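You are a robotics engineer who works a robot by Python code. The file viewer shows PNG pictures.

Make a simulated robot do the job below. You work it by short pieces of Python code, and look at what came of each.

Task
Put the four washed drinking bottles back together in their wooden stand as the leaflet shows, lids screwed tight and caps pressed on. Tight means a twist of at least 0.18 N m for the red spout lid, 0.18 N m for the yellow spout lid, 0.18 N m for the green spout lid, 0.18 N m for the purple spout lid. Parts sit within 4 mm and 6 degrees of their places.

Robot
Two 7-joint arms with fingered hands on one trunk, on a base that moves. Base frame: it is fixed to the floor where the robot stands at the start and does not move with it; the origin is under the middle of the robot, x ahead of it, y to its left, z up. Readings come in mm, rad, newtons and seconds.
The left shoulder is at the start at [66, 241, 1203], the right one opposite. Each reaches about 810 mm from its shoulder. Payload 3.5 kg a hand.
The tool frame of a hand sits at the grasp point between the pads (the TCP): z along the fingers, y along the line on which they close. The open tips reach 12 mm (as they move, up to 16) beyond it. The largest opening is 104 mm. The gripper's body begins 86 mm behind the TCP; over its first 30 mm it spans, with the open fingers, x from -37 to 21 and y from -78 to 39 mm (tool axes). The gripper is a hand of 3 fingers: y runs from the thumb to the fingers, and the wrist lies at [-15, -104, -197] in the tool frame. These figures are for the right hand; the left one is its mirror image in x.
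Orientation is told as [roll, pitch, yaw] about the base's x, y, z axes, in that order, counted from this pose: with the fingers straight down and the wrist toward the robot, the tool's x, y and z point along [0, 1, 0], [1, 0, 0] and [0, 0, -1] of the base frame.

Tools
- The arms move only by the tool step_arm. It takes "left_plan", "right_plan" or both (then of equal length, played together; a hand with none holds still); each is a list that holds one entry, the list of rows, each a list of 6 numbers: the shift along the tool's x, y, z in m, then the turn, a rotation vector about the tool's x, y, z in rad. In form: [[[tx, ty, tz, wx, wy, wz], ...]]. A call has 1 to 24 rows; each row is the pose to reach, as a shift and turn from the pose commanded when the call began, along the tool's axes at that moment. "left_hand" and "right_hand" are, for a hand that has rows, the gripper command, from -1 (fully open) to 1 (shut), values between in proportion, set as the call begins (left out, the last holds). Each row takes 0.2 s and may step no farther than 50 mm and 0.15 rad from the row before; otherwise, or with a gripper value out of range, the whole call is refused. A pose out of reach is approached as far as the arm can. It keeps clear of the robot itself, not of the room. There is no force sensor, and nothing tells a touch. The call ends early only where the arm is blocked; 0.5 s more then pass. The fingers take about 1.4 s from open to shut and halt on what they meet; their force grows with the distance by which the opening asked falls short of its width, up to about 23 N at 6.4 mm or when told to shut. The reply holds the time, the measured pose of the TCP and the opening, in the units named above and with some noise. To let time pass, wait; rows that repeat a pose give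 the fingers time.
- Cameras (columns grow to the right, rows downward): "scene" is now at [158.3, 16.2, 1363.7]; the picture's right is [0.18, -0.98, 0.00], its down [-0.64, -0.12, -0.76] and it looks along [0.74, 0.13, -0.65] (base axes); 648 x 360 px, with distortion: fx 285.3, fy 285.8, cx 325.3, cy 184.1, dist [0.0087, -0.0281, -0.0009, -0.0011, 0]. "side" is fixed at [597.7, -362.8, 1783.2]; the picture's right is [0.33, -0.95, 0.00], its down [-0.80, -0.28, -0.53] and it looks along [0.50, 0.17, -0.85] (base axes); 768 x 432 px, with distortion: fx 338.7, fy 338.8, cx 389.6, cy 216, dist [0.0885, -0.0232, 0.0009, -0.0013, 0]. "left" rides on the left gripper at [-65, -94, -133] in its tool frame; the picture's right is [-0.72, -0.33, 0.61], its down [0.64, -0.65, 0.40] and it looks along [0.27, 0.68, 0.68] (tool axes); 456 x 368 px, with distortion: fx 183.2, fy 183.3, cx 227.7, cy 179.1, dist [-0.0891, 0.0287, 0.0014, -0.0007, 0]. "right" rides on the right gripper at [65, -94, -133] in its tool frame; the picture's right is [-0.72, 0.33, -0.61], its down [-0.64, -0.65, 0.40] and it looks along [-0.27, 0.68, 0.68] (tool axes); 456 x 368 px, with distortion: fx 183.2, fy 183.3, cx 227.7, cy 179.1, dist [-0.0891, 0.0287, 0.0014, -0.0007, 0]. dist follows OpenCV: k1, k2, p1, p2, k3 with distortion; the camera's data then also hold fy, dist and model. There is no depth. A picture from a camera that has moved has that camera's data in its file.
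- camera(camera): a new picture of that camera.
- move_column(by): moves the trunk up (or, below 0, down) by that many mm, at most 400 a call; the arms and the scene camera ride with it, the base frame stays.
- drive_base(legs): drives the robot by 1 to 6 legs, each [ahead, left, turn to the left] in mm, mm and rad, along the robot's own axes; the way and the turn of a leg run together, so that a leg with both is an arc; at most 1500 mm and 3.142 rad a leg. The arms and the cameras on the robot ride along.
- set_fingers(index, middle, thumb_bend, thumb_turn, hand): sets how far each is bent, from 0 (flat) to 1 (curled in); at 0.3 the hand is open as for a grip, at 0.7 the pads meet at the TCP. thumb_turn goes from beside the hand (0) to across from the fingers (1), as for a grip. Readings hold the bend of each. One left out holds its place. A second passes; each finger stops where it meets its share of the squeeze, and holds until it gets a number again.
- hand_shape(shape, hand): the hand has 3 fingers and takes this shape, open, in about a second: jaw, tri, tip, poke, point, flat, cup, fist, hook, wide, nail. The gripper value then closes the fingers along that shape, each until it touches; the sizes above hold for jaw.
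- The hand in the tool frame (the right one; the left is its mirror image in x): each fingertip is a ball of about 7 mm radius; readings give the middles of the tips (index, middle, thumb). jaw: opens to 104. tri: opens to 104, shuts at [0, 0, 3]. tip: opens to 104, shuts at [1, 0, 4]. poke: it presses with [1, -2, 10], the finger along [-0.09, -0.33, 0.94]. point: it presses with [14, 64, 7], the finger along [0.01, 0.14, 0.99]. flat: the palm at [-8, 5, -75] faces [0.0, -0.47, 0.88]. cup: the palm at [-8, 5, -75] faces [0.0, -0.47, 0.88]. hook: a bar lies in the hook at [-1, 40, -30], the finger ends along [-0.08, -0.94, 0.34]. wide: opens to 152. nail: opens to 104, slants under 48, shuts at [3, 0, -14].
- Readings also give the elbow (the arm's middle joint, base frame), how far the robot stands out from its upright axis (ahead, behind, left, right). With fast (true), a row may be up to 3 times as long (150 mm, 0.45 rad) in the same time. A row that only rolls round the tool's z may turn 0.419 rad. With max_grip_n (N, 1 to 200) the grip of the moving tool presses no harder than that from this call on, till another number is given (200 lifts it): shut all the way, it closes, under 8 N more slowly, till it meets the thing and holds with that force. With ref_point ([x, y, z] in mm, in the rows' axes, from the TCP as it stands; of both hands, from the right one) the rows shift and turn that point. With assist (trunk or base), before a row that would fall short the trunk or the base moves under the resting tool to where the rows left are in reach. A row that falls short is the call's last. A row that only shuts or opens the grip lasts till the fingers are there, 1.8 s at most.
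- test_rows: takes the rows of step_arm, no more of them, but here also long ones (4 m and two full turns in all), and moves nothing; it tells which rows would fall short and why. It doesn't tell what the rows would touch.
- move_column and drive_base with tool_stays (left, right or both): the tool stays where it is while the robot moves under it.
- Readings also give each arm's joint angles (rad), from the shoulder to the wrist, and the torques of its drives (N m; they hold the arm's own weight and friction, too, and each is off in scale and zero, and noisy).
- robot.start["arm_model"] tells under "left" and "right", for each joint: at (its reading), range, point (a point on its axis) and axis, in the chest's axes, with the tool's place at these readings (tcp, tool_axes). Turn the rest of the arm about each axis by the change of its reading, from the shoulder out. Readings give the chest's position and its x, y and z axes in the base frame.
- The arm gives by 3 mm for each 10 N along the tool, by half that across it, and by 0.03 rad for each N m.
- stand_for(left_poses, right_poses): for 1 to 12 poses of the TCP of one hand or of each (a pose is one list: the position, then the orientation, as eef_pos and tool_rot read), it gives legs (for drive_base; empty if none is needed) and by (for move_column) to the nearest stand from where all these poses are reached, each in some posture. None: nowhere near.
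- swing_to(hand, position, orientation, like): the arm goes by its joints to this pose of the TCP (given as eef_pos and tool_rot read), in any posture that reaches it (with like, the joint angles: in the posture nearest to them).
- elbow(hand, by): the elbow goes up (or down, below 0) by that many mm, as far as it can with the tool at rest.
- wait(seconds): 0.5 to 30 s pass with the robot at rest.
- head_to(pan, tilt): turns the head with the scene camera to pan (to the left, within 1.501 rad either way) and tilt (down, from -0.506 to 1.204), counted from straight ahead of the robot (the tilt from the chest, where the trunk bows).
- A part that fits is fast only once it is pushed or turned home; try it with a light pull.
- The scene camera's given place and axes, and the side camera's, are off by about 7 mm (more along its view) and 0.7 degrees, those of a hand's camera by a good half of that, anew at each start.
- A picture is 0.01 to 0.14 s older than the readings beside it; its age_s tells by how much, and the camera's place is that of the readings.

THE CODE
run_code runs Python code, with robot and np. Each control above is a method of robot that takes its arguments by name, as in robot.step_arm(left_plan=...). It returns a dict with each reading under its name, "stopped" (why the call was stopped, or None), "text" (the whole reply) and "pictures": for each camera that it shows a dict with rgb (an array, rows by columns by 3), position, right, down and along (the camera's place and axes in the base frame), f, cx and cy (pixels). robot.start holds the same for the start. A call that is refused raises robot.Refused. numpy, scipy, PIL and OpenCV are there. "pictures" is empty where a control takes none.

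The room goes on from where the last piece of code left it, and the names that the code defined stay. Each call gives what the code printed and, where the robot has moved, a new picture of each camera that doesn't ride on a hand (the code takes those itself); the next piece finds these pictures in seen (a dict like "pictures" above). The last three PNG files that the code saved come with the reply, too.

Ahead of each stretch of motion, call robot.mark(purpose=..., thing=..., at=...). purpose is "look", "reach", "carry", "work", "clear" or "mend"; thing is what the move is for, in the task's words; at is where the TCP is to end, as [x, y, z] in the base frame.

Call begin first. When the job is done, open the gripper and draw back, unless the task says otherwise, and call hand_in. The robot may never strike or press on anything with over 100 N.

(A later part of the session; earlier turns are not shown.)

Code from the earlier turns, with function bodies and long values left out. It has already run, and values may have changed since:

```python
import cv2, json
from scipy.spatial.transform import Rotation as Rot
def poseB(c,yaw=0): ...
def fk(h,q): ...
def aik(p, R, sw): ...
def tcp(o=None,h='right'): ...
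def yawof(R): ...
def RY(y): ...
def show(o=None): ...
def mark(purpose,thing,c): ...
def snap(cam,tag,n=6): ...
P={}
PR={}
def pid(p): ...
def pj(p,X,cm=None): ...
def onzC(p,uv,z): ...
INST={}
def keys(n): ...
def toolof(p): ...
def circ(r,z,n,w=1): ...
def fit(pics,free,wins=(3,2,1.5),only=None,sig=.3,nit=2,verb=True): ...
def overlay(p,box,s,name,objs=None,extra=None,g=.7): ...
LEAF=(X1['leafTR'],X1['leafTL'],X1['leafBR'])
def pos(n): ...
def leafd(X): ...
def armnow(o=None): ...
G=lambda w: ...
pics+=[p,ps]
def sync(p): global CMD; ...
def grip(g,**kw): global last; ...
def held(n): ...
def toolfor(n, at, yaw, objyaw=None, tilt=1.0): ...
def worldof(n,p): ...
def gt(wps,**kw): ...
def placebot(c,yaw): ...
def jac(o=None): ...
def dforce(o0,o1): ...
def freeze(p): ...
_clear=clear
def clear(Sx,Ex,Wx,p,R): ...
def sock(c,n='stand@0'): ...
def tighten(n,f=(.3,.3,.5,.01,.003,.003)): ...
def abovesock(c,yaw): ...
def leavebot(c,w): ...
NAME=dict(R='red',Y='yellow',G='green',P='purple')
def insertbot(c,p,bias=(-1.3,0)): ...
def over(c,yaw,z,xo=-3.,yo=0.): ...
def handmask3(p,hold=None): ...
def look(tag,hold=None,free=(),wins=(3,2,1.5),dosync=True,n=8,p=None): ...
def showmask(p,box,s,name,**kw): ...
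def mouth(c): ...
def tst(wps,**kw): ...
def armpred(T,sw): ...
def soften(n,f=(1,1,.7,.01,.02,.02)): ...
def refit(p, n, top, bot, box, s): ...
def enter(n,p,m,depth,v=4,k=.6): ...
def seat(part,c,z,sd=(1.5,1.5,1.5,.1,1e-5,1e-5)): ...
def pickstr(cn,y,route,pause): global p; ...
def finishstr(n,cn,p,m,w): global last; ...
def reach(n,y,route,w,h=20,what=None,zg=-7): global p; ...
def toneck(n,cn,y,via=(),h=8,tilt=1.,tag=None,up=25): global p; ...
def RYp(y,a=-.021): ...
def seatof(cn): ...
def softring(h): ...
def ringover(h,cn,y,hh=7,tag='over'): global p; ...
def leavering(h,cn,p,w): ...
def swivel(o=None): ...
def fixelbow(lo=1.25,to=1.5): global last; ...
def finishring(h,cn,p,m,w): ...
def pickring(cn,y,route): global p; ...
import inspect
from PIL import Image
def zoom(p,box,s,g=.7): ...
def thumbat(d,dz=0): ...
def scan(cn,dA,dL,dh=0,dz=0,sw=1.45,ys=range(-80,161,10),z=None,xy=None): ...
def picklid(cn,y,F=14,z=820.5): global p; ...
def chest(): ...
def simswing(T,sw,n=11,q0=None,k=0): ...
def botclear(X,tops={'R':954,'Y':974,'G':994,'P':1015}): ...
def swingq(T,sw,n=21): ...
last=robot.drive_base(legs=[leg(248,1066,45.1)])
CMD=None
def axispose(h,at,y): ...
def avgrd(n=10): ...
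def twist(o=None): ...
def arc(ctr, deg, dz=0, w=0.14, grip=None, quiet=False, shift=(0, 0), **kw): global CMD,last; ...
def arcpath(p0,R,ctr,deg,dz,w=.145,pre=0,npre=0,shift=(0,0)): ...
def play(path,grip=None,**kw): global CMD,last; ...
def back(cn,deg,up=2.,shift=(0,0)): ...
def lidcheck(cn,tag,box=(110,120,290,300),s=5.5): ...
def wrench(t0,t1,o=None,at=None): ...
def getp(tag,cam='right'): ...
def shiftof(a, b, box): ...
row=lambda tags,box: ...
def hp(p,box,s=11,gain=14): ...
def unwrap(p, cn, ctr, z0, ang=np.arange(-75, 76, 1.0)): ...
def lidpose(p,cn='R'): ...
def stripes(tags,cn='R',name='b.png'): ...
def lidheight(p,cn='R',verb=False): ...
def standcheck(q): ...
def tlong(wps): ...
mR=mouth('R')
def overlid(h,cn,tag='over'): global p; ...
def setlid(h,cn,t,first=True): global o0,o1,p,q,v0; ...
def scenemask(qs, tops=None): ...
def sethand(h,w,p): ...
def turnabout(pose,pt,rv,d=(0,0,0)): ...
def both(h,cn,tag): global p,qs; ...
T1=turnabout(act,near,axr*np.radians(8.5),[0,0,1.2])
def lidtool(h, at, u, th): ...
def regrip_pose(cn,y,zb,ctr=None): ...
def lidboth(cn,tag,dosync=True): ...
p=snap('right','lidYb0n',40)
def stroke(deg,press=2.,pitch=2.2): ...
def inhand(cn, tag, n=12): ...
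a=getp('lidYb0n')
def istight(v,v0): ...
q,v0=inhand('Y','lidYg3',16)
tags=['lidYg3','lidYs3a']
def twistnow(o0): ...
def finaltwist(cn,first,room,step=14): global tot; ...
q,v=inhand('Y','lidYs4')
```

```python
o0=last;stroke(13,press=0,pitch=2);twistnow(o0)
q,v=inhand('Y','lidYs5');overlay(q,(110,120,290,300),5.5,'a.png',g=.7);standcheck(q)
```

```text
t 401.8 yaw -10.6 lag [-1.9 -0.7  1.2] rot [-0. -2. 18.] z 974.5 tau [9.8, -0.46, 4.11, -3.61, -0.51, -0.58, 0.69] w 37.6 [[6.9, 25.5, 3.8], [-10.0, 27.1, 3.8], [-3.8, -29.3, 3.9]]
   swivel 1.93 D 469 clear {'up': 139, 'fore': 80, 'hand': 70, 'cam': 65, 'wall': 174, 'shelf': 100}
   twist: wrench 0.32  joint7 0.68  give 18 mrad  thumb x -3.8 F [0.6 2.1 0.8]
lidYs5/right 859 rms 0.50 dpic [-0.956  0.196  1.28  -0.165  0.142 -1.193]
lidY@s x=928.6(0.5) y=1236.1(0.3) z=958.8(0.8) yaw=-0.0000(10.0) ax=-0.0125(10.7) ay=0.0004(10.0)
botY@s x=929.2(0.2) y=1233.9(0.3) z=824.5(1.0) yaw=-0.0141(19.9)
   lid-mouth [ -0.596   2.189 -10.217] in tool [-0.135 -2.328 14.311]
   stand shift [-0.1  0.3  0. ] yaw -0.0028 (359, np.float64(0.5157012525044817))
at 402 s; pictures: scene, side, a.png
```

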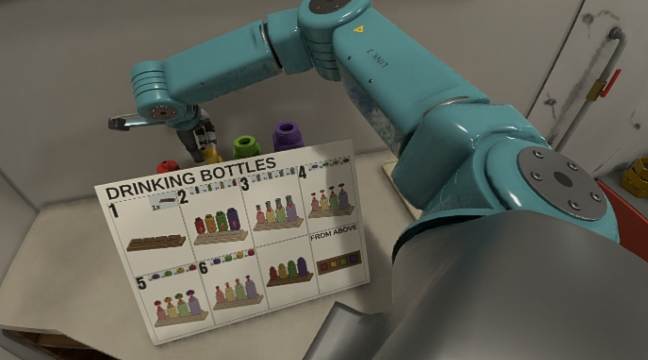

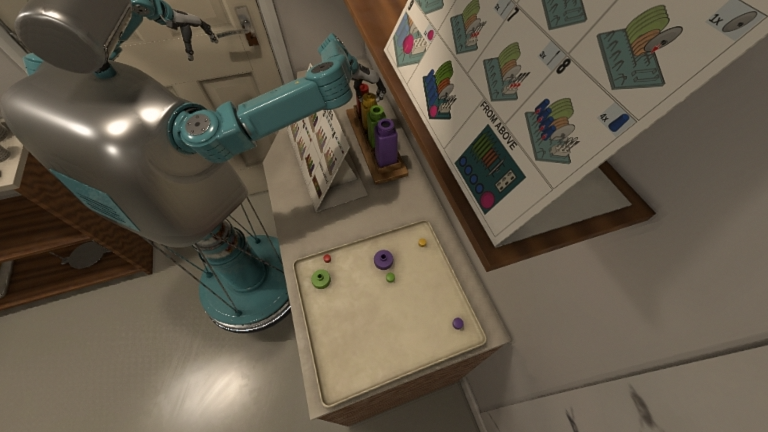

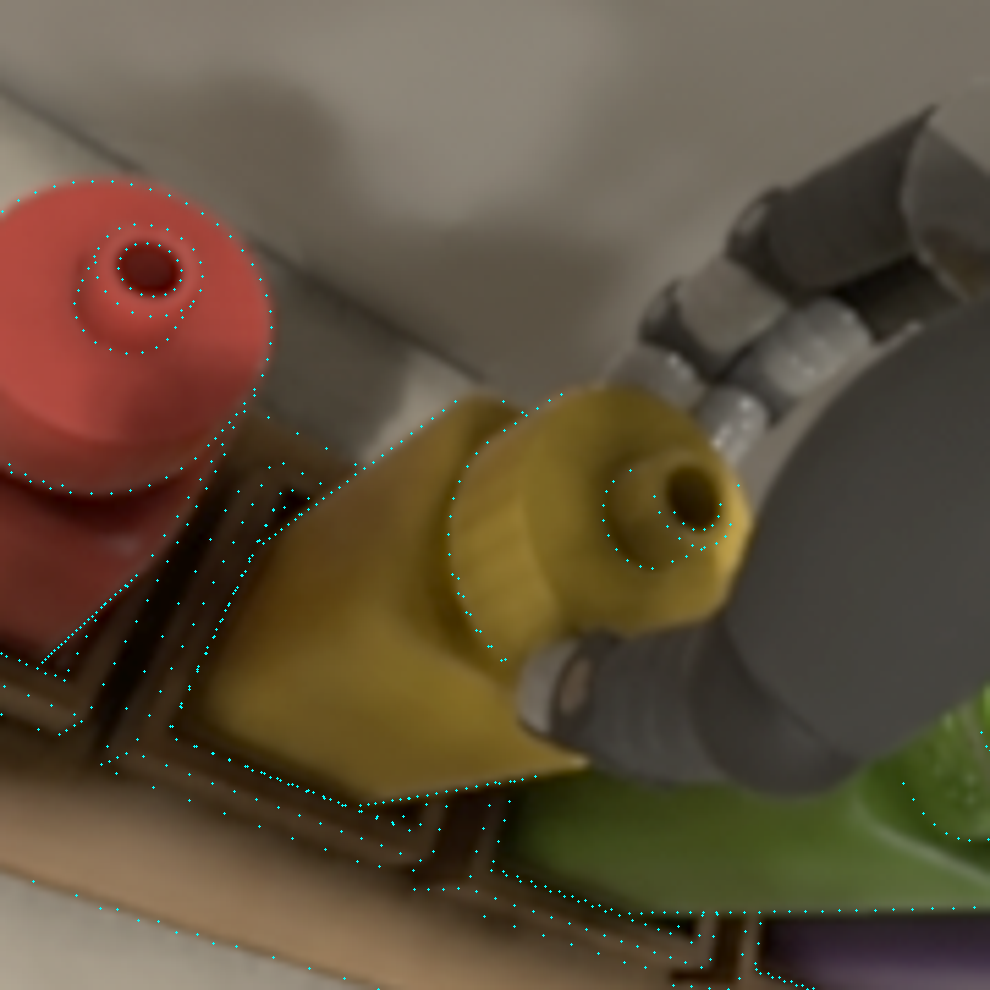

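```python
def leavelid(cn,yout=25):
    global q
    mark('clear',NAME[cn]+' spout lid',CMD[0]+[0,-25,60]);grip(G(2*P['lid%s.ro'%cn]+17))
    p0=CMD[0].copy();y0=yawof(CMD[1]);gt([(p0+[0,0,34],y0+3),(p0+[-2,-25,{'Y':62,'G':60,'P':50}[cn]],yout)],v=30,rnd=15)
    q=look('lid%sout'%cn,free=['lid%s@s'%cn,'bot%s@s'%cn],wins=(4,3,2,1.5),n=12);pics.append(q);print('lid-mouth',pos('lid%s@s'%cn)-mouth(cn));overlay(q,(110,110,290,290),5.5,'a.png',g=.7)
leavelid('Y')
n='lidG@t';c=pos(n);mG=mouth('G')
for y in (30,55,80):
    out=[((925,1110,1048),50),((915,950,1045),50),((760,740,950),y),(over(c,y,900),y),(over(c,y,820),y),(over(c,y,865),y)]
    for name,bk in(('direct',[((720,760,920),(y+65)/2),((890,900,1030),70),((925,980,1054),72)]),('wide',[((740,700,890),(y+60)/2),((900,800,950),60),((925,960,1052),70)])):
        r=out+bk+[((926,1060,1054),76),((928,1200,1040),85)]
        print(y,name,'| red:',tlong(r+[(over(mR,88,1000),88)]))
```

```text
grip t 403.3 w 65.5 [[6.2, 39.9, 3.0], [-10.6, 40.2, 4.8], [0.5, -41.2, 3.2]] None
t 405.4 stop None tcp [ 927.6 1209.6 1034.8] yaw 24.8 z-axis [ 0.006  0.001 -1.   ] w 65.5 elbow [ 751.  887. 1263.] base [ 244.3 1068.2] 45.33 chest z 1209.6
   q [ 2.091  1.037 -2.026  1.67   1.176 -1.096  1.112] tau [ 9.08 -3.22  5.16 -1.77 -0.26  0.06  0.12]
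   swivel 1.75 D 432 clear {'up': 160, 'fore': 142, 'hand': 113, 'cam': 90, 'wall': 158, 'shelf': 87}
lidYout/right 960 rms 0.43 dpic [ 0.098 -0.591  1.006  1.102 -2.277  0.413]
   poor fit: {'ringP@s': 0.66}
lidY@s x=927.4(0.4) y=1234.3(0.2) z=958.9(0.6) yaw=-0.0000(10.0) ax=0.0066(8.6) ay=-0.0035(8.8)
botY@s x=928.1(0.3) y=1233.9(0.2) z=824.5(1.0) yaw=-0.0560(11.9)
   sync: actual-cmd [ 0.02  0.79 -1.28] [-1.1 -3.6 -2.2]  reading-actual [-1.5  -1.25  0.76]
lid-mouth [ -0.729   0.429 -10.115]
30 direct | red: every row is in reach
30 wide | red: every row is in reach
55 direct | red: every row is in reach
55 wide | red: every row is in reach
80 direct | red: every row is in reach
80 wide | red: every row is in reach
at 405 s; pictures: scene, side, a.png
```

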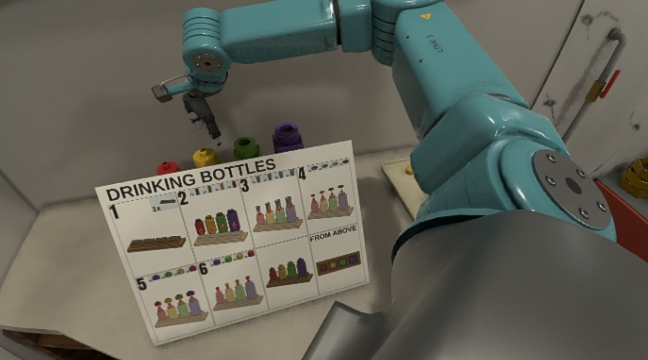

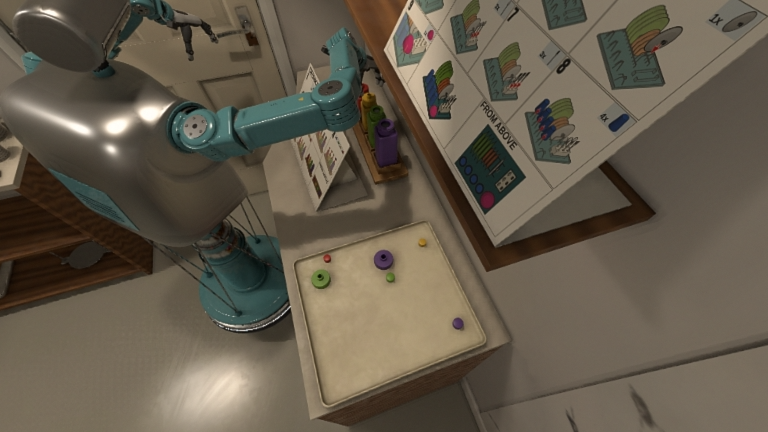

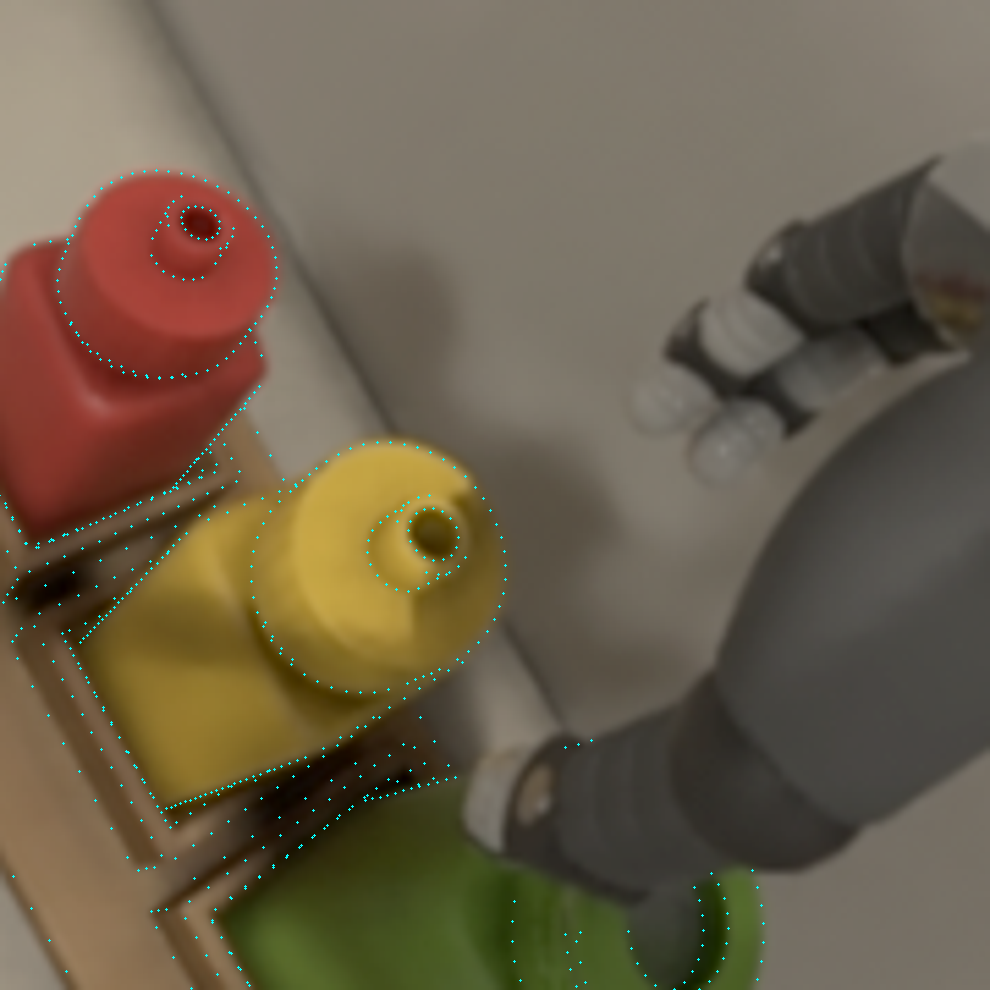

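```python
pr=getp('lidRpre');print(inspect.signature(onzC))
for uv in((55,150),(150,330),(260,490),(400,690)):
    u_=np.array([uv[0]/2.5,60+uv[1]/2.5]);print([onzC(pr,u_,z).round(0) for z in(812,820)])
c=pos('lidG@t')
for y in(20,30,40,50,105):
    T=over(c,y,820,-2.8,-1.5);tips=[T+RY(y)@v for v in([6,43,3],[-11,43,3],[0,-43,3])]
    print(y,'cap gap',[int(np.linalg.norm((a-pos('capR@t'))[:2])-11-8) for a in tips],'thumb A',int(tips[2][0]-8))
```

```text
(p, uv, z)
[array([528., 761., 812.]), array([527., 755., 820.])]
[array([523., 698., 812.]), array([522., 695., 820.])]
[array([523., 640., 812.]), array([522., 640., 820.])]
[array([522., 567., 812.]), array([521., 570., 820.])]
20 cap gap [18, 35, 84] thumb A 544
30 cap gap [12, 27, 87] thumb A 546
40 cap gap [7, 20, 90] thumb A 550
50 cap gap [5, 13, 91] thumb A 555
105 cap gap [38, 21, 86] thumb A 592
at 405 s; pictures: none, as the robot has not moved
```

```python
y=24;n='lidG@t'
d=reach(n,y,[((925,1110,1048),42),((915,950,1045),46),((720,740,950),y+6)],2*P['lidG.ro']+12,h=10,what='green spout lid',zg=-18)
if d<3.5: h=picklid('G',y,F=14)
```

```text
t 411.7 stop None tcp [590.7 686.6 848.5] yaw 23.8 z-axis [ 0.    -0.001 -1.   ] w 65.5 elbow [385. 855. 921.] base [ 244.3 1068.2] 45.33 chest z 1207.9
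   q [-0.223 -0.065  2.03   2.042  1.094 -1.936 -1.155] tau [-3.61  3.57  1.65  3.91  0.65  0.01  0.13]
   swivel 0.27 D 353 clear {'up': 234, 'fore': 240, 'hand': 248, 'cam': 294, 'wall': 496, 'shelf': 414}
lidGpre/right 250 rms 0.53 dpic [ 0.697  0.617  0.259  0.879  1.284 -0.695]
   poor fit: {'stand@0': 0.72}
lidG@t x=592.4(0.2) y=684.5(0.2) z=804.4(1.0)
   sync: actual-cmd [-0.06 -1.23 -0.72] [-0.4 -1.3 -4.3]  reading-actual [-0.03  0.69  1.34]
moved [0.4   0.193 0.   ]
t 413.0 stop None tcp [591.3 686.8 821.6] yaw 23.9 z-axis [ 0.012  0.005 -1.   ] w 65.5 elbow [410. 876. 914.] base [ 244.3 1068.2] 45.33 chest z 1208.2
   q [-0.105 -0.047  2.091  1.984  0.976 -1.967 -1.297] tau [-2.74  4.82  1.33  3.96  0.62 -0.14  0.11]
lag [-1.256 -0.933  1.1  ]
   grip t 414.5 w 47.2 [[5.8, 31.0, 3.7], [-12.4, 32.2, 3.9], [0.0, -30.8, 3.4]] None
t 415.8 stop None tcp [591.7 688.3 867.8] yaw 23.9 z-axis [ 0.011  0.005 -1.   ] w 46.7 elbow [397. 854. 925.] base [ 244.3 1068.2] 45.33 chest z 1208.4
   q [-0.206 -0.024  2.075  2.08   1.112 -2.011 -1.115] tau [-3.46  4.89  1.73  2.94  0.77  0.02  0.13]
[[5.8, 31.0, 3.7], [-12.6, 31.4, 4.7], [0.0, -30.8, 3.4]]
lidGlift/right 253 rms 0.61 dpic [ 0.663  0.647 -0.27   0.394  0.901 -0.578]
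   poor fit: {'stand@0': 0.79}
lidG@h x=-2.7(0.2) y=-0.4(0.5) z=16.2(0.8) ax=0.0052(16.0) ay=-0.0047(12.3)
   held pts,rms (59, np.float64(0.37400418768017457))
   sync: actual-cmd [-1.85 -0.19  2.67] [-1.7  0.2 -3.3]  reading-actual [ 0.91  0.79 -0.37]
at 416 s; pictures: scene, side, b.png, a.png
```

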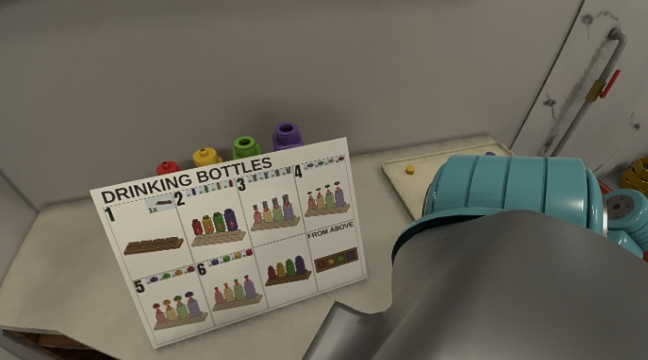

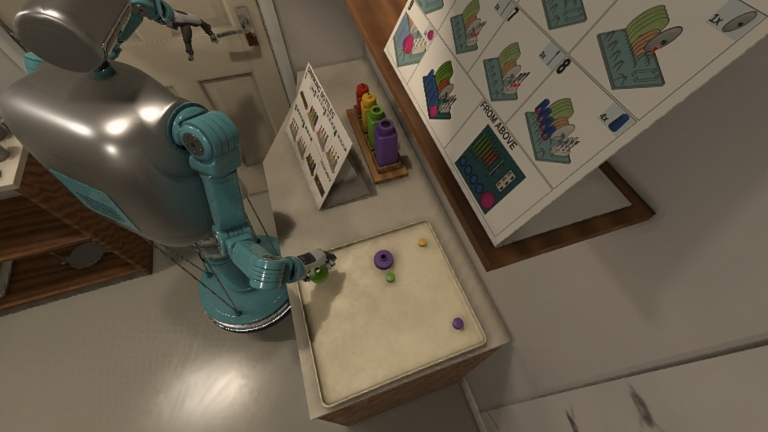

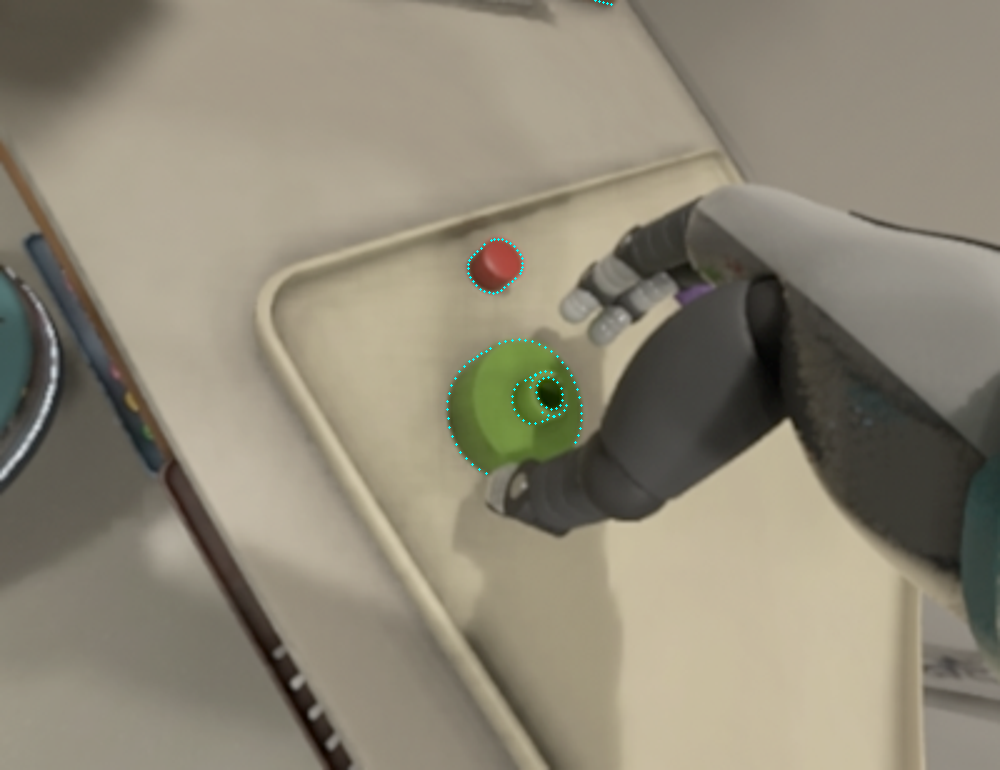

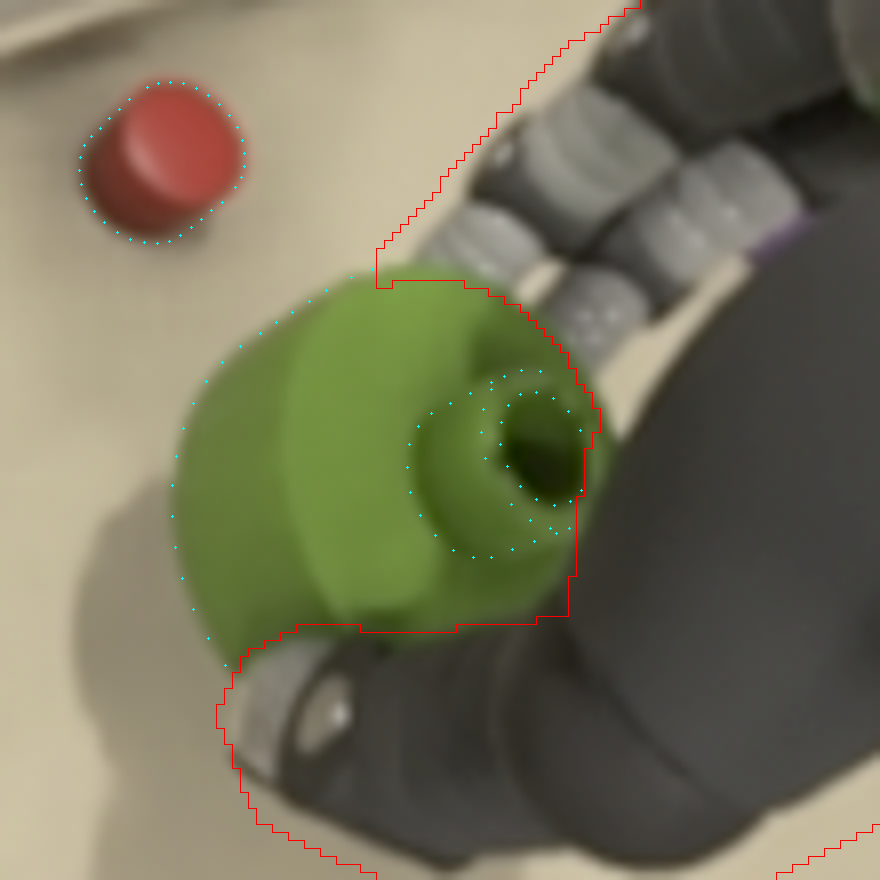

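```python
qs=snap('scene','leaf1',16);sd=snap('side','leaf1',16);old=getp('lidYb0n','scene');olds=getp('lidYb3','side')
print(LEAF);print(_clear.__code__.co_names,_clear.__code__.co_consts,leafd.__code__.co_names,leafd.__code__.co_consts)
def ov(p,box,s,pts):
    a=zoom(p,box,s,.8).copy()
    for X in pts:
        u=(pj(p,np.array(X,float))-box[:2]+.5)*s;cv2.circle(a,(int(u[0]),int(u[1])),3,(0,255,255),-1)
    return a
Image.fromarray(np.concatenate([ov(old,(80,125,390,360),2.2,LEAF),ov(qs,(80,125,390,360),2.2,LEAF)],1)).save('a.png')
Image.fromarray(np.concatenate([ov(olds,(280,55,400,220),5,LEAF),ov(sd,(280,55,400,220),5,LEAF)],1)).save('b.png')
```

```text
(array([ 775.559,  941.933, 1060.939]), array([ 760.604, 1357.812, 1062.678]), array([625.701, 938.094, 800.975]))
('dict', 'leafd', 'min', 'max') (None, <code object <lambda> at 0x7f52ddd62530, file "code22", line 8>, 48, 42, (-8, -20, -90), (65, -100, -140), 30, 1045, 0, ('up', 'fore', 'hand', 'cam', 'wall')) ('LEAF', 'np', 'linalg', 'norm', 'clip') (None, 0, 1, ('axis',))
at 416 s; pictures: a.png, b.png
```

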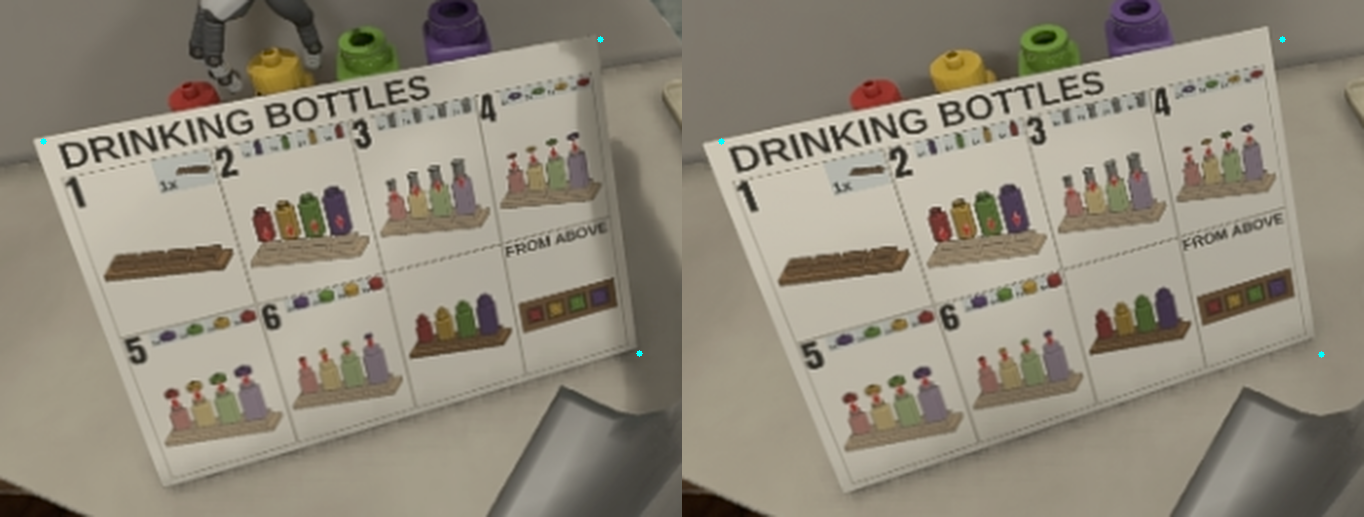

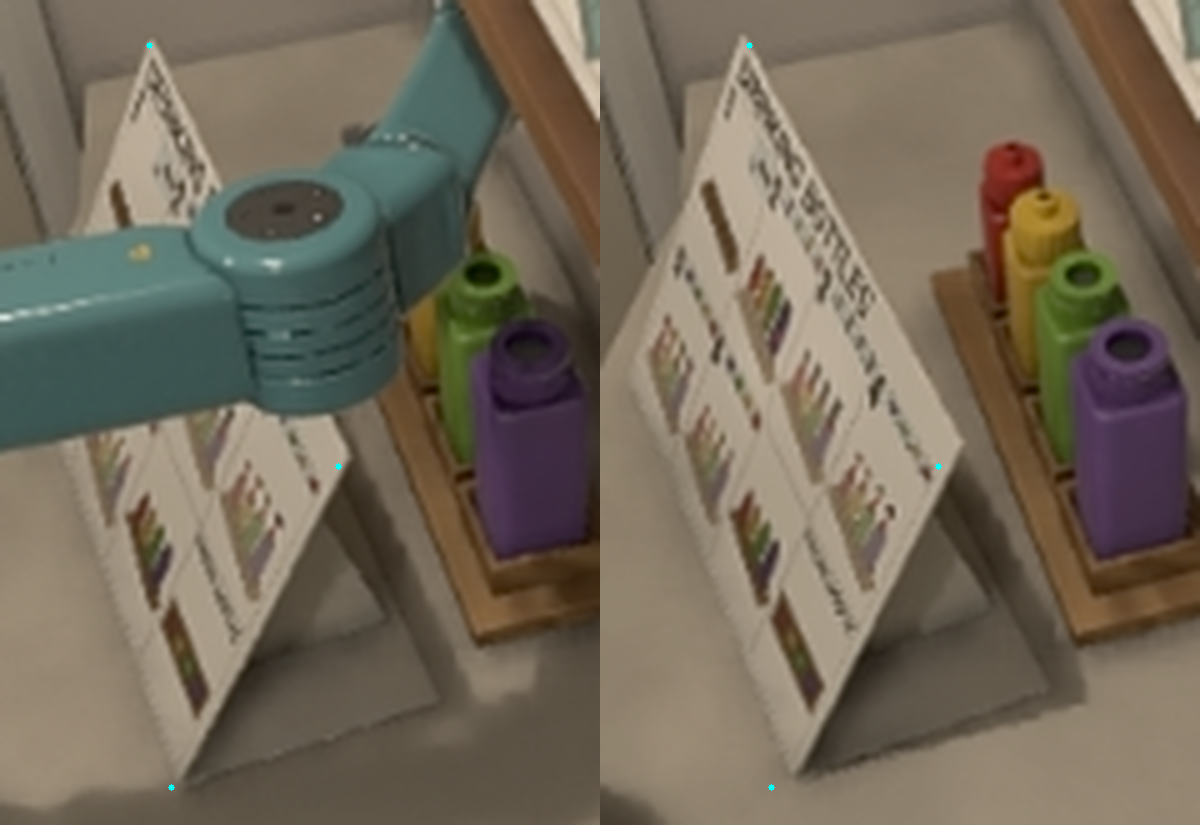

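```python
def bp(p,uv,z):return onzC(p,np.array(uv,float),z)
S=lambda x,y,off=0:np.array([80+(x-off)/2.2-.5,125+y/2.2-.5]);D=lambda x,y,off=0:np.array([280+(x-off)/5-.5,55+y/5-.5])
for name,z,a,b in(('top right',1063,(600,35),(1269,27)),('top left',1063,(35,139),(703,142)),('bottom right',804,(637,348),(1313,339)),('bottom left',804,(166,487),(846,492))):
    x0=bp(old,S(*a),z);x1=bp(qs,S(*b,682),z);print('scene',name,x0.round(0),x1.round(0),(x1-x0).round(1))
for name,z,a,b in(('top right',1063,(349,455),(963,441)),('top left',1063,(151,38),(743,34)),('bottom right',804,(184,786),(795,778)),('foot',806,(438,701),(1047,690))):
    x0=bp(olds,D(*a),z);x1=bp(sd,D(*b,600),z);print('side',name,x0.round(0),x1.round(0),(x1-x0).round(1))
```

```text
scene top right [ 779.  941. 1063.] [ 792.  948. 1063.] [13.2  7.3  0. ]
scene top left [ 765. 1364. 1063.] [ 763. 1370. 1063.] [-2.2  5.9  0. ]
scene bottom right [630. 939. 804.] [641. 941. 804.] [11.3  1.9  0. ]
scene bottom left [ 613. 1357.  804.] [ 610. 1356.  804.] [-2.3 -1.3  0. ]
side top right [ 783.  947. 1063.] [ 794.  955. 1063.] [10.8  8.   0. ]
side top left [ 763. 1366. 1063.] [ 759. 1372. 1063.] [-4.2  6.1  0. ]
side bottom right [634. 935. 804.] [643. 939. 804.] [8.6 4.  0. ]
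side foot [821. 944. 806.] [830. 951. 806.] [9.  7.1 0. ]
at 416 s; pictures: none, as the robot has not moved
```

```python
LEAF=(np.array([791.,948,1063]),np.array([760.,1369,1063]),np.array([639.,939,802]))
def scenemask(qs,tops=None):
    a=pj(qs,LEAF[0]);b=pj(qs,LEAF[1]);mk=np.ones(qs['rgb'].shape[:2],'u1')
    cv2.fillPoly(mk,[np.array([b+[-10,-1],a+[10,-4],a+[10,-90],b+[-10,-90]]).round().astype('i4')],0);return mk.astype(bool)
TOPS={'R':972,'Y':993,'G':994,'P':1015}
def heldpts(h):
    tips=np.array(last['right_fingertips'])+[0,0,10]
    if h is None:return tips
    t_,R_=held(h);return np.r_[circ(P[INST[h]['part']+'.ro'],0,12)[0]@R_.T+t_,tips]
def swingq(T,sw,h=None,n=25,q0=None,k=0,verb=False):
    Rk,pk=chest();s_=aik(Rk.T@(T[0]-pk),Rk.T@T[1],sw)
    if not s_:return None,None
    q1=s_[k][0];q0=np.array(last['right_joint angles']) if q0 is None else q0;o=[];pts=heldpts(h)
    for s in np.linspace(0,1,n):
        p_,R,Pj,A=fk('right',q0+(q1-q0)*s);Q=Pj@Rk.T+pk;pp=Rk@p_+pk;RR=Rk@R;X=pts@RR.T+pp
        c=clear(Q[1],Q[3],Q[5],pp,RR);c['bot']=botclear(X,TOPS);c['low']=X[:,2].min()-804;c['tipleaf']=min(leafd(x[None]).min() for x in X);c['tipwall']=1045-X[:,0].max();c['up-tilt']=-np.degrees(np.arccos(-RR[2,2]));o.append(c)
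        if verb:print('%.2f'%s,pp.round(0),Q[3].round(0),{k:int(v) for k,v in c.items()})
    return q1,{k:int(min(a[k] for a in o)) for k in o[0]}
for tp,y in(([915,1000,1075],70),([915,1040,1080],70),([900,940,1060],65),([915,1090,1085],75)):
    for sw in(1.0,1.2):
        q1,c_=swingq((np.array(tp,float),RY(y)),sw,h);print(tp,sw,q1.round(2),c_)
```

```text
[915, 1000, 1075] 1.0 [ 0.03  1.36  0.55  1.64  1.66 -1.44 -0.43] {'up': 177, 'fore': 145, 'hand': 90, 'cam': 113, 'wall': 103, 'shelf': 65, 'bot': 43, 'low': 48, 'tipleaf': 91, 'tipwall': 100, 'up-tilt': -18}
[915, 1000, 1075] 1.2 [-0.62  1.46  1.05  1.64  1.79 -1.29 -0.46] {'up': 217, 'fore': 170, 'hand': 119, 'cam': 126, 'wall': 103, 'shelf': 63, 'bot': 43, 'low': 48, 'tipleaf': 100, 'tipwall': 99, 'up-tilt': -17}
[915, 1040, 1080] 1.0 [ 0.46  1.35  0.12  1.64  1.61 -1.43 -0.34] {'up': 125, 'fore': 100, 'hand': 64, 'cam': 85, 'wall': 103, 'shelf': 60, 'bot': 38, 'low': 48, 'tipleaf': 90, 'tipwall': 100, 'up-tilt': -22}
[915, 1040, 1080] 1.2 [ 0.37  1.49  0.07  1.64  1.74 -1.28 -0.36] {'up': 142, 'fore': 113, 'hand': 71, 'cam': 90, 'wall': 103, 'shelf': 60, 'bot': 48, 'low': 48, 'tipleaf': 88, 'tipwall': 100, 'up-tilt': -24}
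[900, 940, 1060] 1.0 [-0.57  1.26  1.13  1.71  1.67 -1.43 -0.46] {'up': 230, 'fore': 176, 'hand': 99, 'cam': 124, 'wall': 127, 'shelf': 80, 'bot': 58, 'low': 48, 'tipleaf': 86, 'tipwall': 115, 'up-tilt': -14}
[900, 940, 1060] 1.2 [-1.05  1.3   1.46  1.71  1.8  -1.27 -0.48] {'up': 237, 'fore': 186, 'hand': 99, 'cam': 124, 'wall': 127, 'shelf': 62, 'bot': 58, 'low': 48, 'tipleaf': 86, 'tipwall': 114, 'up-tilt': -17}
[915, 1090, 1085] 1.0 [ 0.95  1.28 -0.37  1.58  1.59 -1.44 -0.35] {'up': 65, 'fore': 45, 'hand': 37, 'cam': 50, 'wall': 94, 'shelf': 54, 'bot': 14, 'low': 47, 'tipleaf': 89, 'tipwall': 100, 'up-tilt': -28}
[915, 1090, 1085] 1.2 [ 1.29  1.4  -0.85  1.58  1.73 -1.29 -0.37] {'up': 44, 'fore': 30, 'hand': 30, 'cam': 41, 'wall': 94, 'shelf': 36, 'bot': 16, 'low': 47, 'tipleaf': 84, 'tipwall': 100, 'up-tilt': -33}
at 416 s; pictures: none, as the robot has not moved
```

```python
T1=(np.array([915,1030,1080.]),RY(72));q1,c_=swingq(T1,1.0,h,n=11,verb=True);print(q1,c_)
```

```text
0.00 [591. 688. 869.] [396. 850. 925.] {'up': 237, 'fore': 243, 'hand': 257, 'cam': 310, 'wall': 497, 'shelf': 401, 'bot': 417, 'low': 48, 'tipleaf': 233, 'tipwall': 420, 'up-tilt': 0}
0.10 [685. 724. 888.] [444. 836. 923.] {'up': 202, 'fore': 208, 'hand': 210, 'cam': 262, 'wall': 416, 'shelf': 347, 'bot': 328, 'low': 63, 'tipleaf': 191, 'tipwall': 325, 'up-tilt': -9}
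0.20 [763. 770. 920.] [491. 825. 928.] {'up': 174, 'fore': 180, 'hand': 167, 'cam': 219, 'wall': 341, 'shelf': 294, 'bot': 245, 'low': 93, 'tipleaf': 154, 'tipwall': 248, 'up-tilt': -15}
0.30 [821. 823. 958.] [535. 815. 941.] {'up': 154, 'fore': 160, 'hand': 124, 'cam': 178, 'wall': 275, 'shelf': 244, 'bot': 170, 'low': 129, 'tipleaf': 124, 'tipwall': 191, 'up-tilt': -20}
0.40 [861. 877. 996.] [576. 807. 960.] {'up': 141, 'fore': 147, 'hand': 84, 'cam': 140, 'wall': 221, 'shelf': 200, 'bot': 105, 'low': 167, 'tipleaf': 101, 'tipwall': 151, 'up-tilt': -22}
0.50 [ 885.  928. 1030.] [613. 800. 985.] {'up': 134, 'fore': 135, 'hand': 67, 'cam': 106, 'wall': 180, 'shelf': 163, 'bot': 62, 'low': 200, 'tipleaf': 90, 'tipwall': 127, 'up-tilt': -22}
0.60 [ 898.  972. 1056.] [ 644.  793. 1015.] {'up': 134, 'fore': 116, 'hand': 76, 'cam': 91, 'wall': 150, 'shelf': 130, 'bot': 40, 'low': 227, 'tipleaf': 91, 'tipwall': 114, 'up-tilt': -20}
0.70 [ 903. 1006. 1073.] [ 668.  787. 1048.] {'up': 138, 'fore': 108, 'hand': 96, 'cam': 93, 'wall': 131, 'shelf': 103, 'bot': 47, 'low': 246, 'tipleaf': 94, 'tipwall': 109, 'up-tilt': -16}
0.80 [ 906. 1028. 1081.] [ 687.  780. 1084.] {'up': 146, 'fore': 112, 'hand': 110, 'cam': 106, 'wall': 117, 'shelf': 83, 'bot': 48, 'low': 256, 'tipleaf': 97, 'tipwall': 107, 'up-tilt': -11}
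0.90 [ 909. 1037. 1083.] [ 698.  772. 1121.] {'up': 158, 'fore': 125, 'hand': 119, 'cam': 119, 'wall': 108, 'shelf': 69, 'bot': 50, 'low': 260, 'tipleaf': 100, 'tipwall': 105, 'up-tilt': -5}
Traceback (most recent call last):
  File "code159", line 1, in <module>
    T1=(np.array([915,1030,1080.]),RY(72));q1,c_=swingq(T1,1.0,h,n=11,verb=True);print(q1,c_)
                                                 ~~~~~~^^^^^^^^^^^^^^^^^^^^^^^^^
  File "code158", line 17, in swingq
    if verb:print('%.2f'%s,pp.round(0),Q[3].round(0),{k:int(v) for k,v in c.items()})
                                                        ~~~^^^
ValueError: cannot convert float NaN to integer
at 416 s; pictures: none, as the robot has not moved
```

```python
def swingq(T,sw,h=None,n=25,q0=None,k=0,verb=False):
    Rk,pk=chest();s_=aik(Rk.T@(T[0]-pk),Rk.T@T[1],sw)
    if not s_:return None,None
    q1=s_[k][0];q0=np.array(last['right_joint angles']) if q0 is None else q0;o=[];pts=heldpts(h)
    for s in np.linspace(0,1,n):
        p_,R,Pj,A=fk('right',q0+(q1-q0)*s);Q=Pj@Rk.T+pk;pp=Rk@p_+pk;RR=Rk@R;X=pts@RR.T+pp
        c=clear(Q[1],Q[3],Q[5],pp,RR);c['bot']=botclear(X,TOPS);c['low']=X[:,2].min()-804;c['tipleaf']=min(leafd(x[None]).min() for x in X);c['tipwall']=1045-X[:,0].max();c['up-tilt']=-np.degrees(np.arccos(min(1,-RR[2,2])));o.append(c)
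        if verb:print('%.2f'%s,pp.round(0),Q[3].round(0),{k:int(v) for k,v in c.items()})
    return q1,{k:int(min(a[k] for a in o)) for k in o[0]}
def swing(pC,y,q1):
    global last,CMD
    pb=poseB(np.array(pC,float),np.radians(y));last=robot.swing_to(hand='right',position=[float(v) for v in pb[:3]],orientation=[float(v) for v in pb[3:]],like=[float(v) for v in q1]);CMD=None;show();armnow()
leaf0=snap('side','leaf2',8)
q1,c_=swingq(T1,1.0,h);print(q1,c_)
swing(T1[0],72,q1);print(last['right_fingertips'])
m=mouth('G');y=100;T=toolfor(h,m+[0,0,11],y)
print(tlong([((926,1100,1056),84),((928,1200,1040),85),(over(mR,88,1000),88)]))
for ye in(-45,-55,-65):print(ye,tlong([((926,1100,1056),84),T]+[(over(m,yy,996),yy) for yy in np.linspace(100,ye,9)]))
for sw in(.8,1.0,1.3,1.6,2.0):print(sw,[min(armpred((over(m,yy,994),RY(yy)),sw)[1][k] for k in('up','fore')) for yy in(100,60,30,0,-30,-60)],[armpred((over(m,yy,994),RY(yy)),sw)[1]['shelf'] for yy in(100,30)])
```

```text
[ 0.391  1.362  0.19   1.623  1.641 -1.442 -0.405] {'up': 133, 'fore': 108, 'hand': 67, 'cam': 90, 'wall': 99, 'shelf': 60, 'bot': 41, 'low': 48, 'tipleaf': 89, 'tipwall': 100, 'up-tilt': -22}
t 419.5 stop None tcp [ 914.4 1029.  1079.3] yaw 72.0 z-axis [-0.002  0.002 -1.   ] w 46.5 elbow [ 704.  766. 1154.] base [ 244.2 1068.1] 45.33 chest z 1205.3
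   q [ 0.387  1.361  0.199  1.627  1.641 -1.445 -0.401] tau [ 5.59 12.24  5.25  0.3   0.48  0.36  0.22]
   swivel 1.00 D 441 clear {'up': 175, 'fore': 141, 'hand': 125, 'cam': 129, 'wall': 100, 'shelf': 63}
[[6.5, 30.0, 4.0], [-11.7, 31.3, 4.2], [-0.5, -30.8, 2.9]]
every row is in reach
-45 every row is in reach
-55 every row is in reach
-65 every row is in reach
0.8 [23, 15, 9, 6, 3, 8] [146, 146]
1.0 [46, 39, 29, 19, 9, 17] [146, 146]
1.3 [77, 71, 64, 58, 49, 51] [146, 146]
1.6 [105, 100, 95, 93, 94, 95] [132, 135]
2.0 [135, 120, 100, 94, 99, 116] [86, 73]
at 419 s; pictures: scene, side
```

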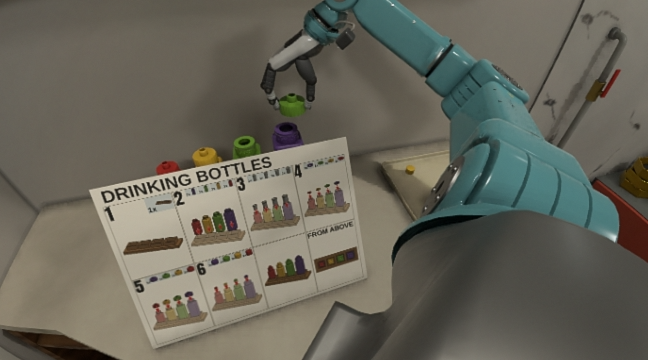

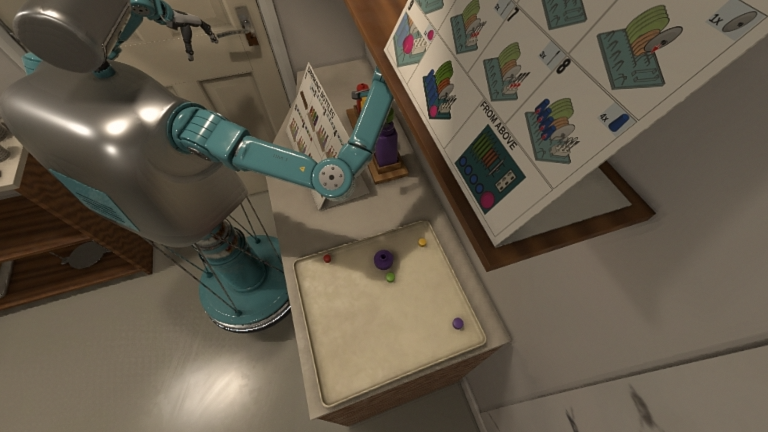

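```python
CMD=tcp()
def leantool(h,at,y,th):
    T=toolfor(h,at,y);cb=T[1]@np.array([65,-94,0.]);u=-cb[:2]/np.linalg.norm(cb[:2]);rv=np.cross([0,0,1.],np.r_[u,0])*np.radians(th)
    return turnabout(T,np.array(at,float),rv),u
T,u=leantool(h,m+[0,0,11.5],100,6);print(u,armpred(T,1.6))
gt([((924,1095,1062),86),(T[0]+[0,-8,26],T[1])],v=35,rnd=20)
fixelbow(1.45,1.6)
gt([(T[0]+[0,0,10],T[1]),T],v=12,rnd=6)
t=overlid(h,'G')
```

```text
[0.417 0.909] (519, {'up': 131, 'fore': 121, 'hand': 127, 'cam': 116, 'wall': 29, 'shelf': 114})
t 421.2 stop None tcp [ 927.  1138.4 1042.4] yaw 100.2 z-axis [-0.039 -0.088 -0.995] w 46.5 elbow [ 756.  912. 1136.] base [ 244.3 1068.2] 45.33 chest z 1205.9
   q [ 1.208  0.913 -0.45   1.14   1.459 -1.751 -0.866] tau [9.34 3.97 3.8  2.05 0.75 0.06 0.14]
   swivel 0.74 D 519 clear {'up': 40, 'fore': 44, 'hand': 136, 'cam': 135, 'wall': 29, 'shelf': 91}
   swivel 1.56 D 519 clear {'up': 141, 'fore': 135, 'hand': 136, 'cam': 135, 'wall': 30, 'shelf': 92}
t 424.4 stop None tcp [ 927.3 1146.4 1017.2] yaw 100.0 z-axis [-0.036 -0.091 -0.995] w 46.5 elbow [ 759.  881. 1227.] base [ 244.3 1068.2] 45.33 chest z 1208.1
   q [ 1.888  1.091 -1.824  1.14   2.183 -1.241 -0.995] tau [ 8.57 -1.65  5.03 -1.44  0.71 -0.03  0.09]
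   swivel 1.62 D 519 clear {'up': 135, 'fore': 125, 'hand': 128, 'cam': 116, 'wall': 30, 'shelf': 110}
lidGover/right 729 rms 0.59 dpic [-0.946  0.693  1.238 -0.256  4.698 -3.134]
   poor fit: {'stand@0': 0.63, 'botP@s': 0.65, 'lidY@s': 0.73}
lidG@h x=-2.7(0.3) y=0.1(0.4) z=16.1(0.6) yaw=0.0000(10.0) ax=0.0000(13.1) ay=-0.0230(12.1)
   held pts,rms (54, np.float64(0.30709686721846546))
   sync: actual-cmd [ 0.44  1.5  -0.65] [ 1.8 -7.3  0.3]  reading-actual [ 0.15 -0.24  1.27]
offset [ 0.536  1.99  10.936] [0.055 0.091 0.994]
at 424 s; pictures: scene, side, a.png
```

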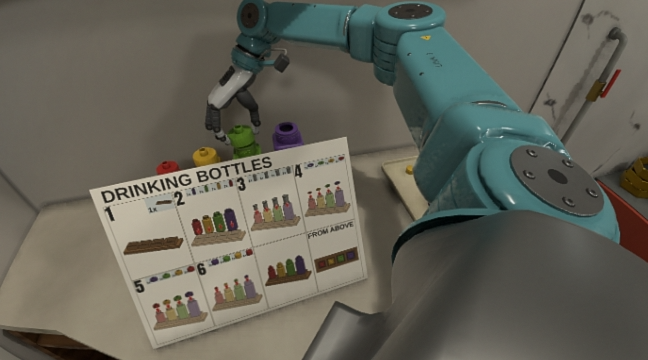

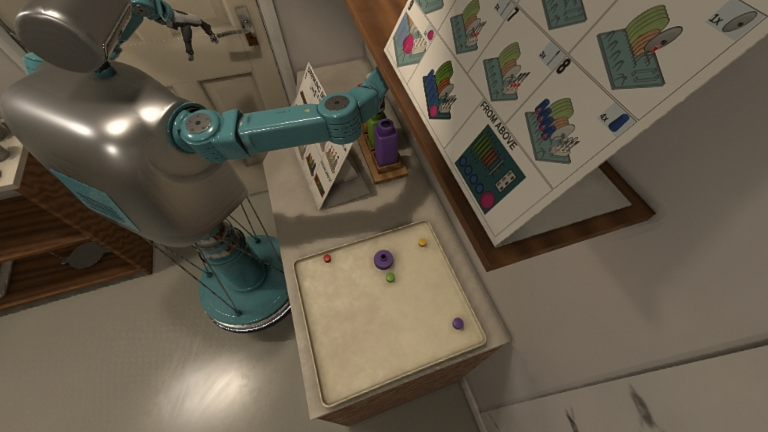

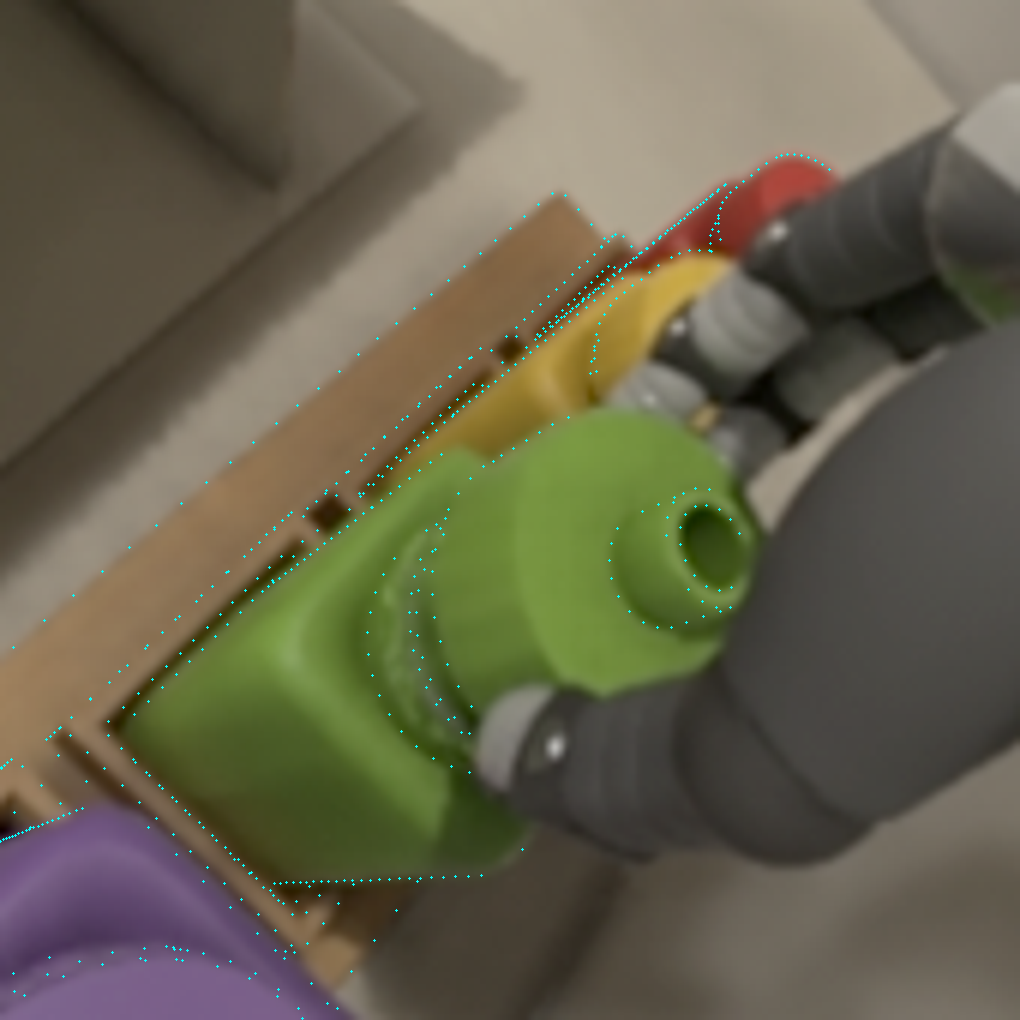

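```python
pl=[p]+[getp(t_) for t_ in('lidYout','lidYb2','lidYb3','lidYs4','lidYs5','lidYs3a')]
only=['stand@0','botG@s','ringG@s','botP@s','ringP@s','lidR@s','botR@s']
before={n:np.array([P[k] for k in keys(n)]) for n in only}
for n in only:
    for k,s in zip(keys(n)[:4],(1.5,1.5,.5,.03 if n[:3]=='bot' else .005)):PR[k]=(P[k],s)
fr=tuple(pid(x)+'.' for x in pl)+tuple(n+k for n in only for k in('.x','.y'))+('ringG@s.z','ringP@s.z','lidR@s.z')
st=fit(pl,lambda k:k.startswith(fr),wins=(2,1.5),only=only)
for n in only:print(n,pos(n).round(2),(np.array([P[k] for k in keys(n)])-before[n]).round(3)[:4])
t,R=worldof(h,p);m=mouth('G');print('offset',t-m,'ring',pos('ringG@s')+[0,0,7.7]-m);sync(p)
```

```text
lidGover/right 602 rms 0.56 dpic [-0.198  0.446  0.87   0.169  2.599 -2.802]
lidYout/right 801 rms 0.39 dpic [-0.021 -0.463  0.62   1.197 -1.656  1.072]
lidYb2/right 420 rms 0.62 dpic [-0.988 -0.164 -0.966 -1.134  2.149  0.752]
lidYb3/right 510 rms 0.55 dpic [-1.29  -0.137  0.675 -0.138  2.798 -0.225]
lidYs4/right 816 rms 0.45 dpic [-0.255 -1.084  1.038  0.838 -1.506  0.201]
lidYs5/right 681 rms 0.51 dpic [-0.656  0.836  0.903  1.588  0.195  0.257]
lidYs3a/right 816 rms 0.44 dpic [-0.599  0.598  0.777  0.982 -1.439 -0.835]
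stand@0 [ 928.14 1178.19  803.58] [-0.177  0.186  0.    -0.001]
botG@s [ 928.2  1143.82  824.55] [-0.609  0.002  0.    -0.008]
ringG@s [ 927.82 1143.4   986.79] [-1.119  0.249  0.686 -0.   ]
botP@s [ 927.35 1047.52  824.55] [-0.13  -0.207  0.    -0.001]
ringP@s [ 927.74 1047.29 1006.41] [ 0.374  0.197  0.482 -0.   ]
lidR@s [ 929.15 1319.52  937.26] [-0.246 -0.179 -0.041  0.   ]
botR@s [ 928.89 1319.12  824.55] [-0.315 -0.384  0.    -0.001]
offset [ 1.097  2.103 11.53 ] ring [-0.374 -0.414  5.636]
   sync: actual-cmd [-0.02  0.13  0.6 ] [-1.2  1.6  0.8]  reading-actual [ 0.17 -0.38  0.67]
at 424 s; pictures: none, as the robot has not moved
```

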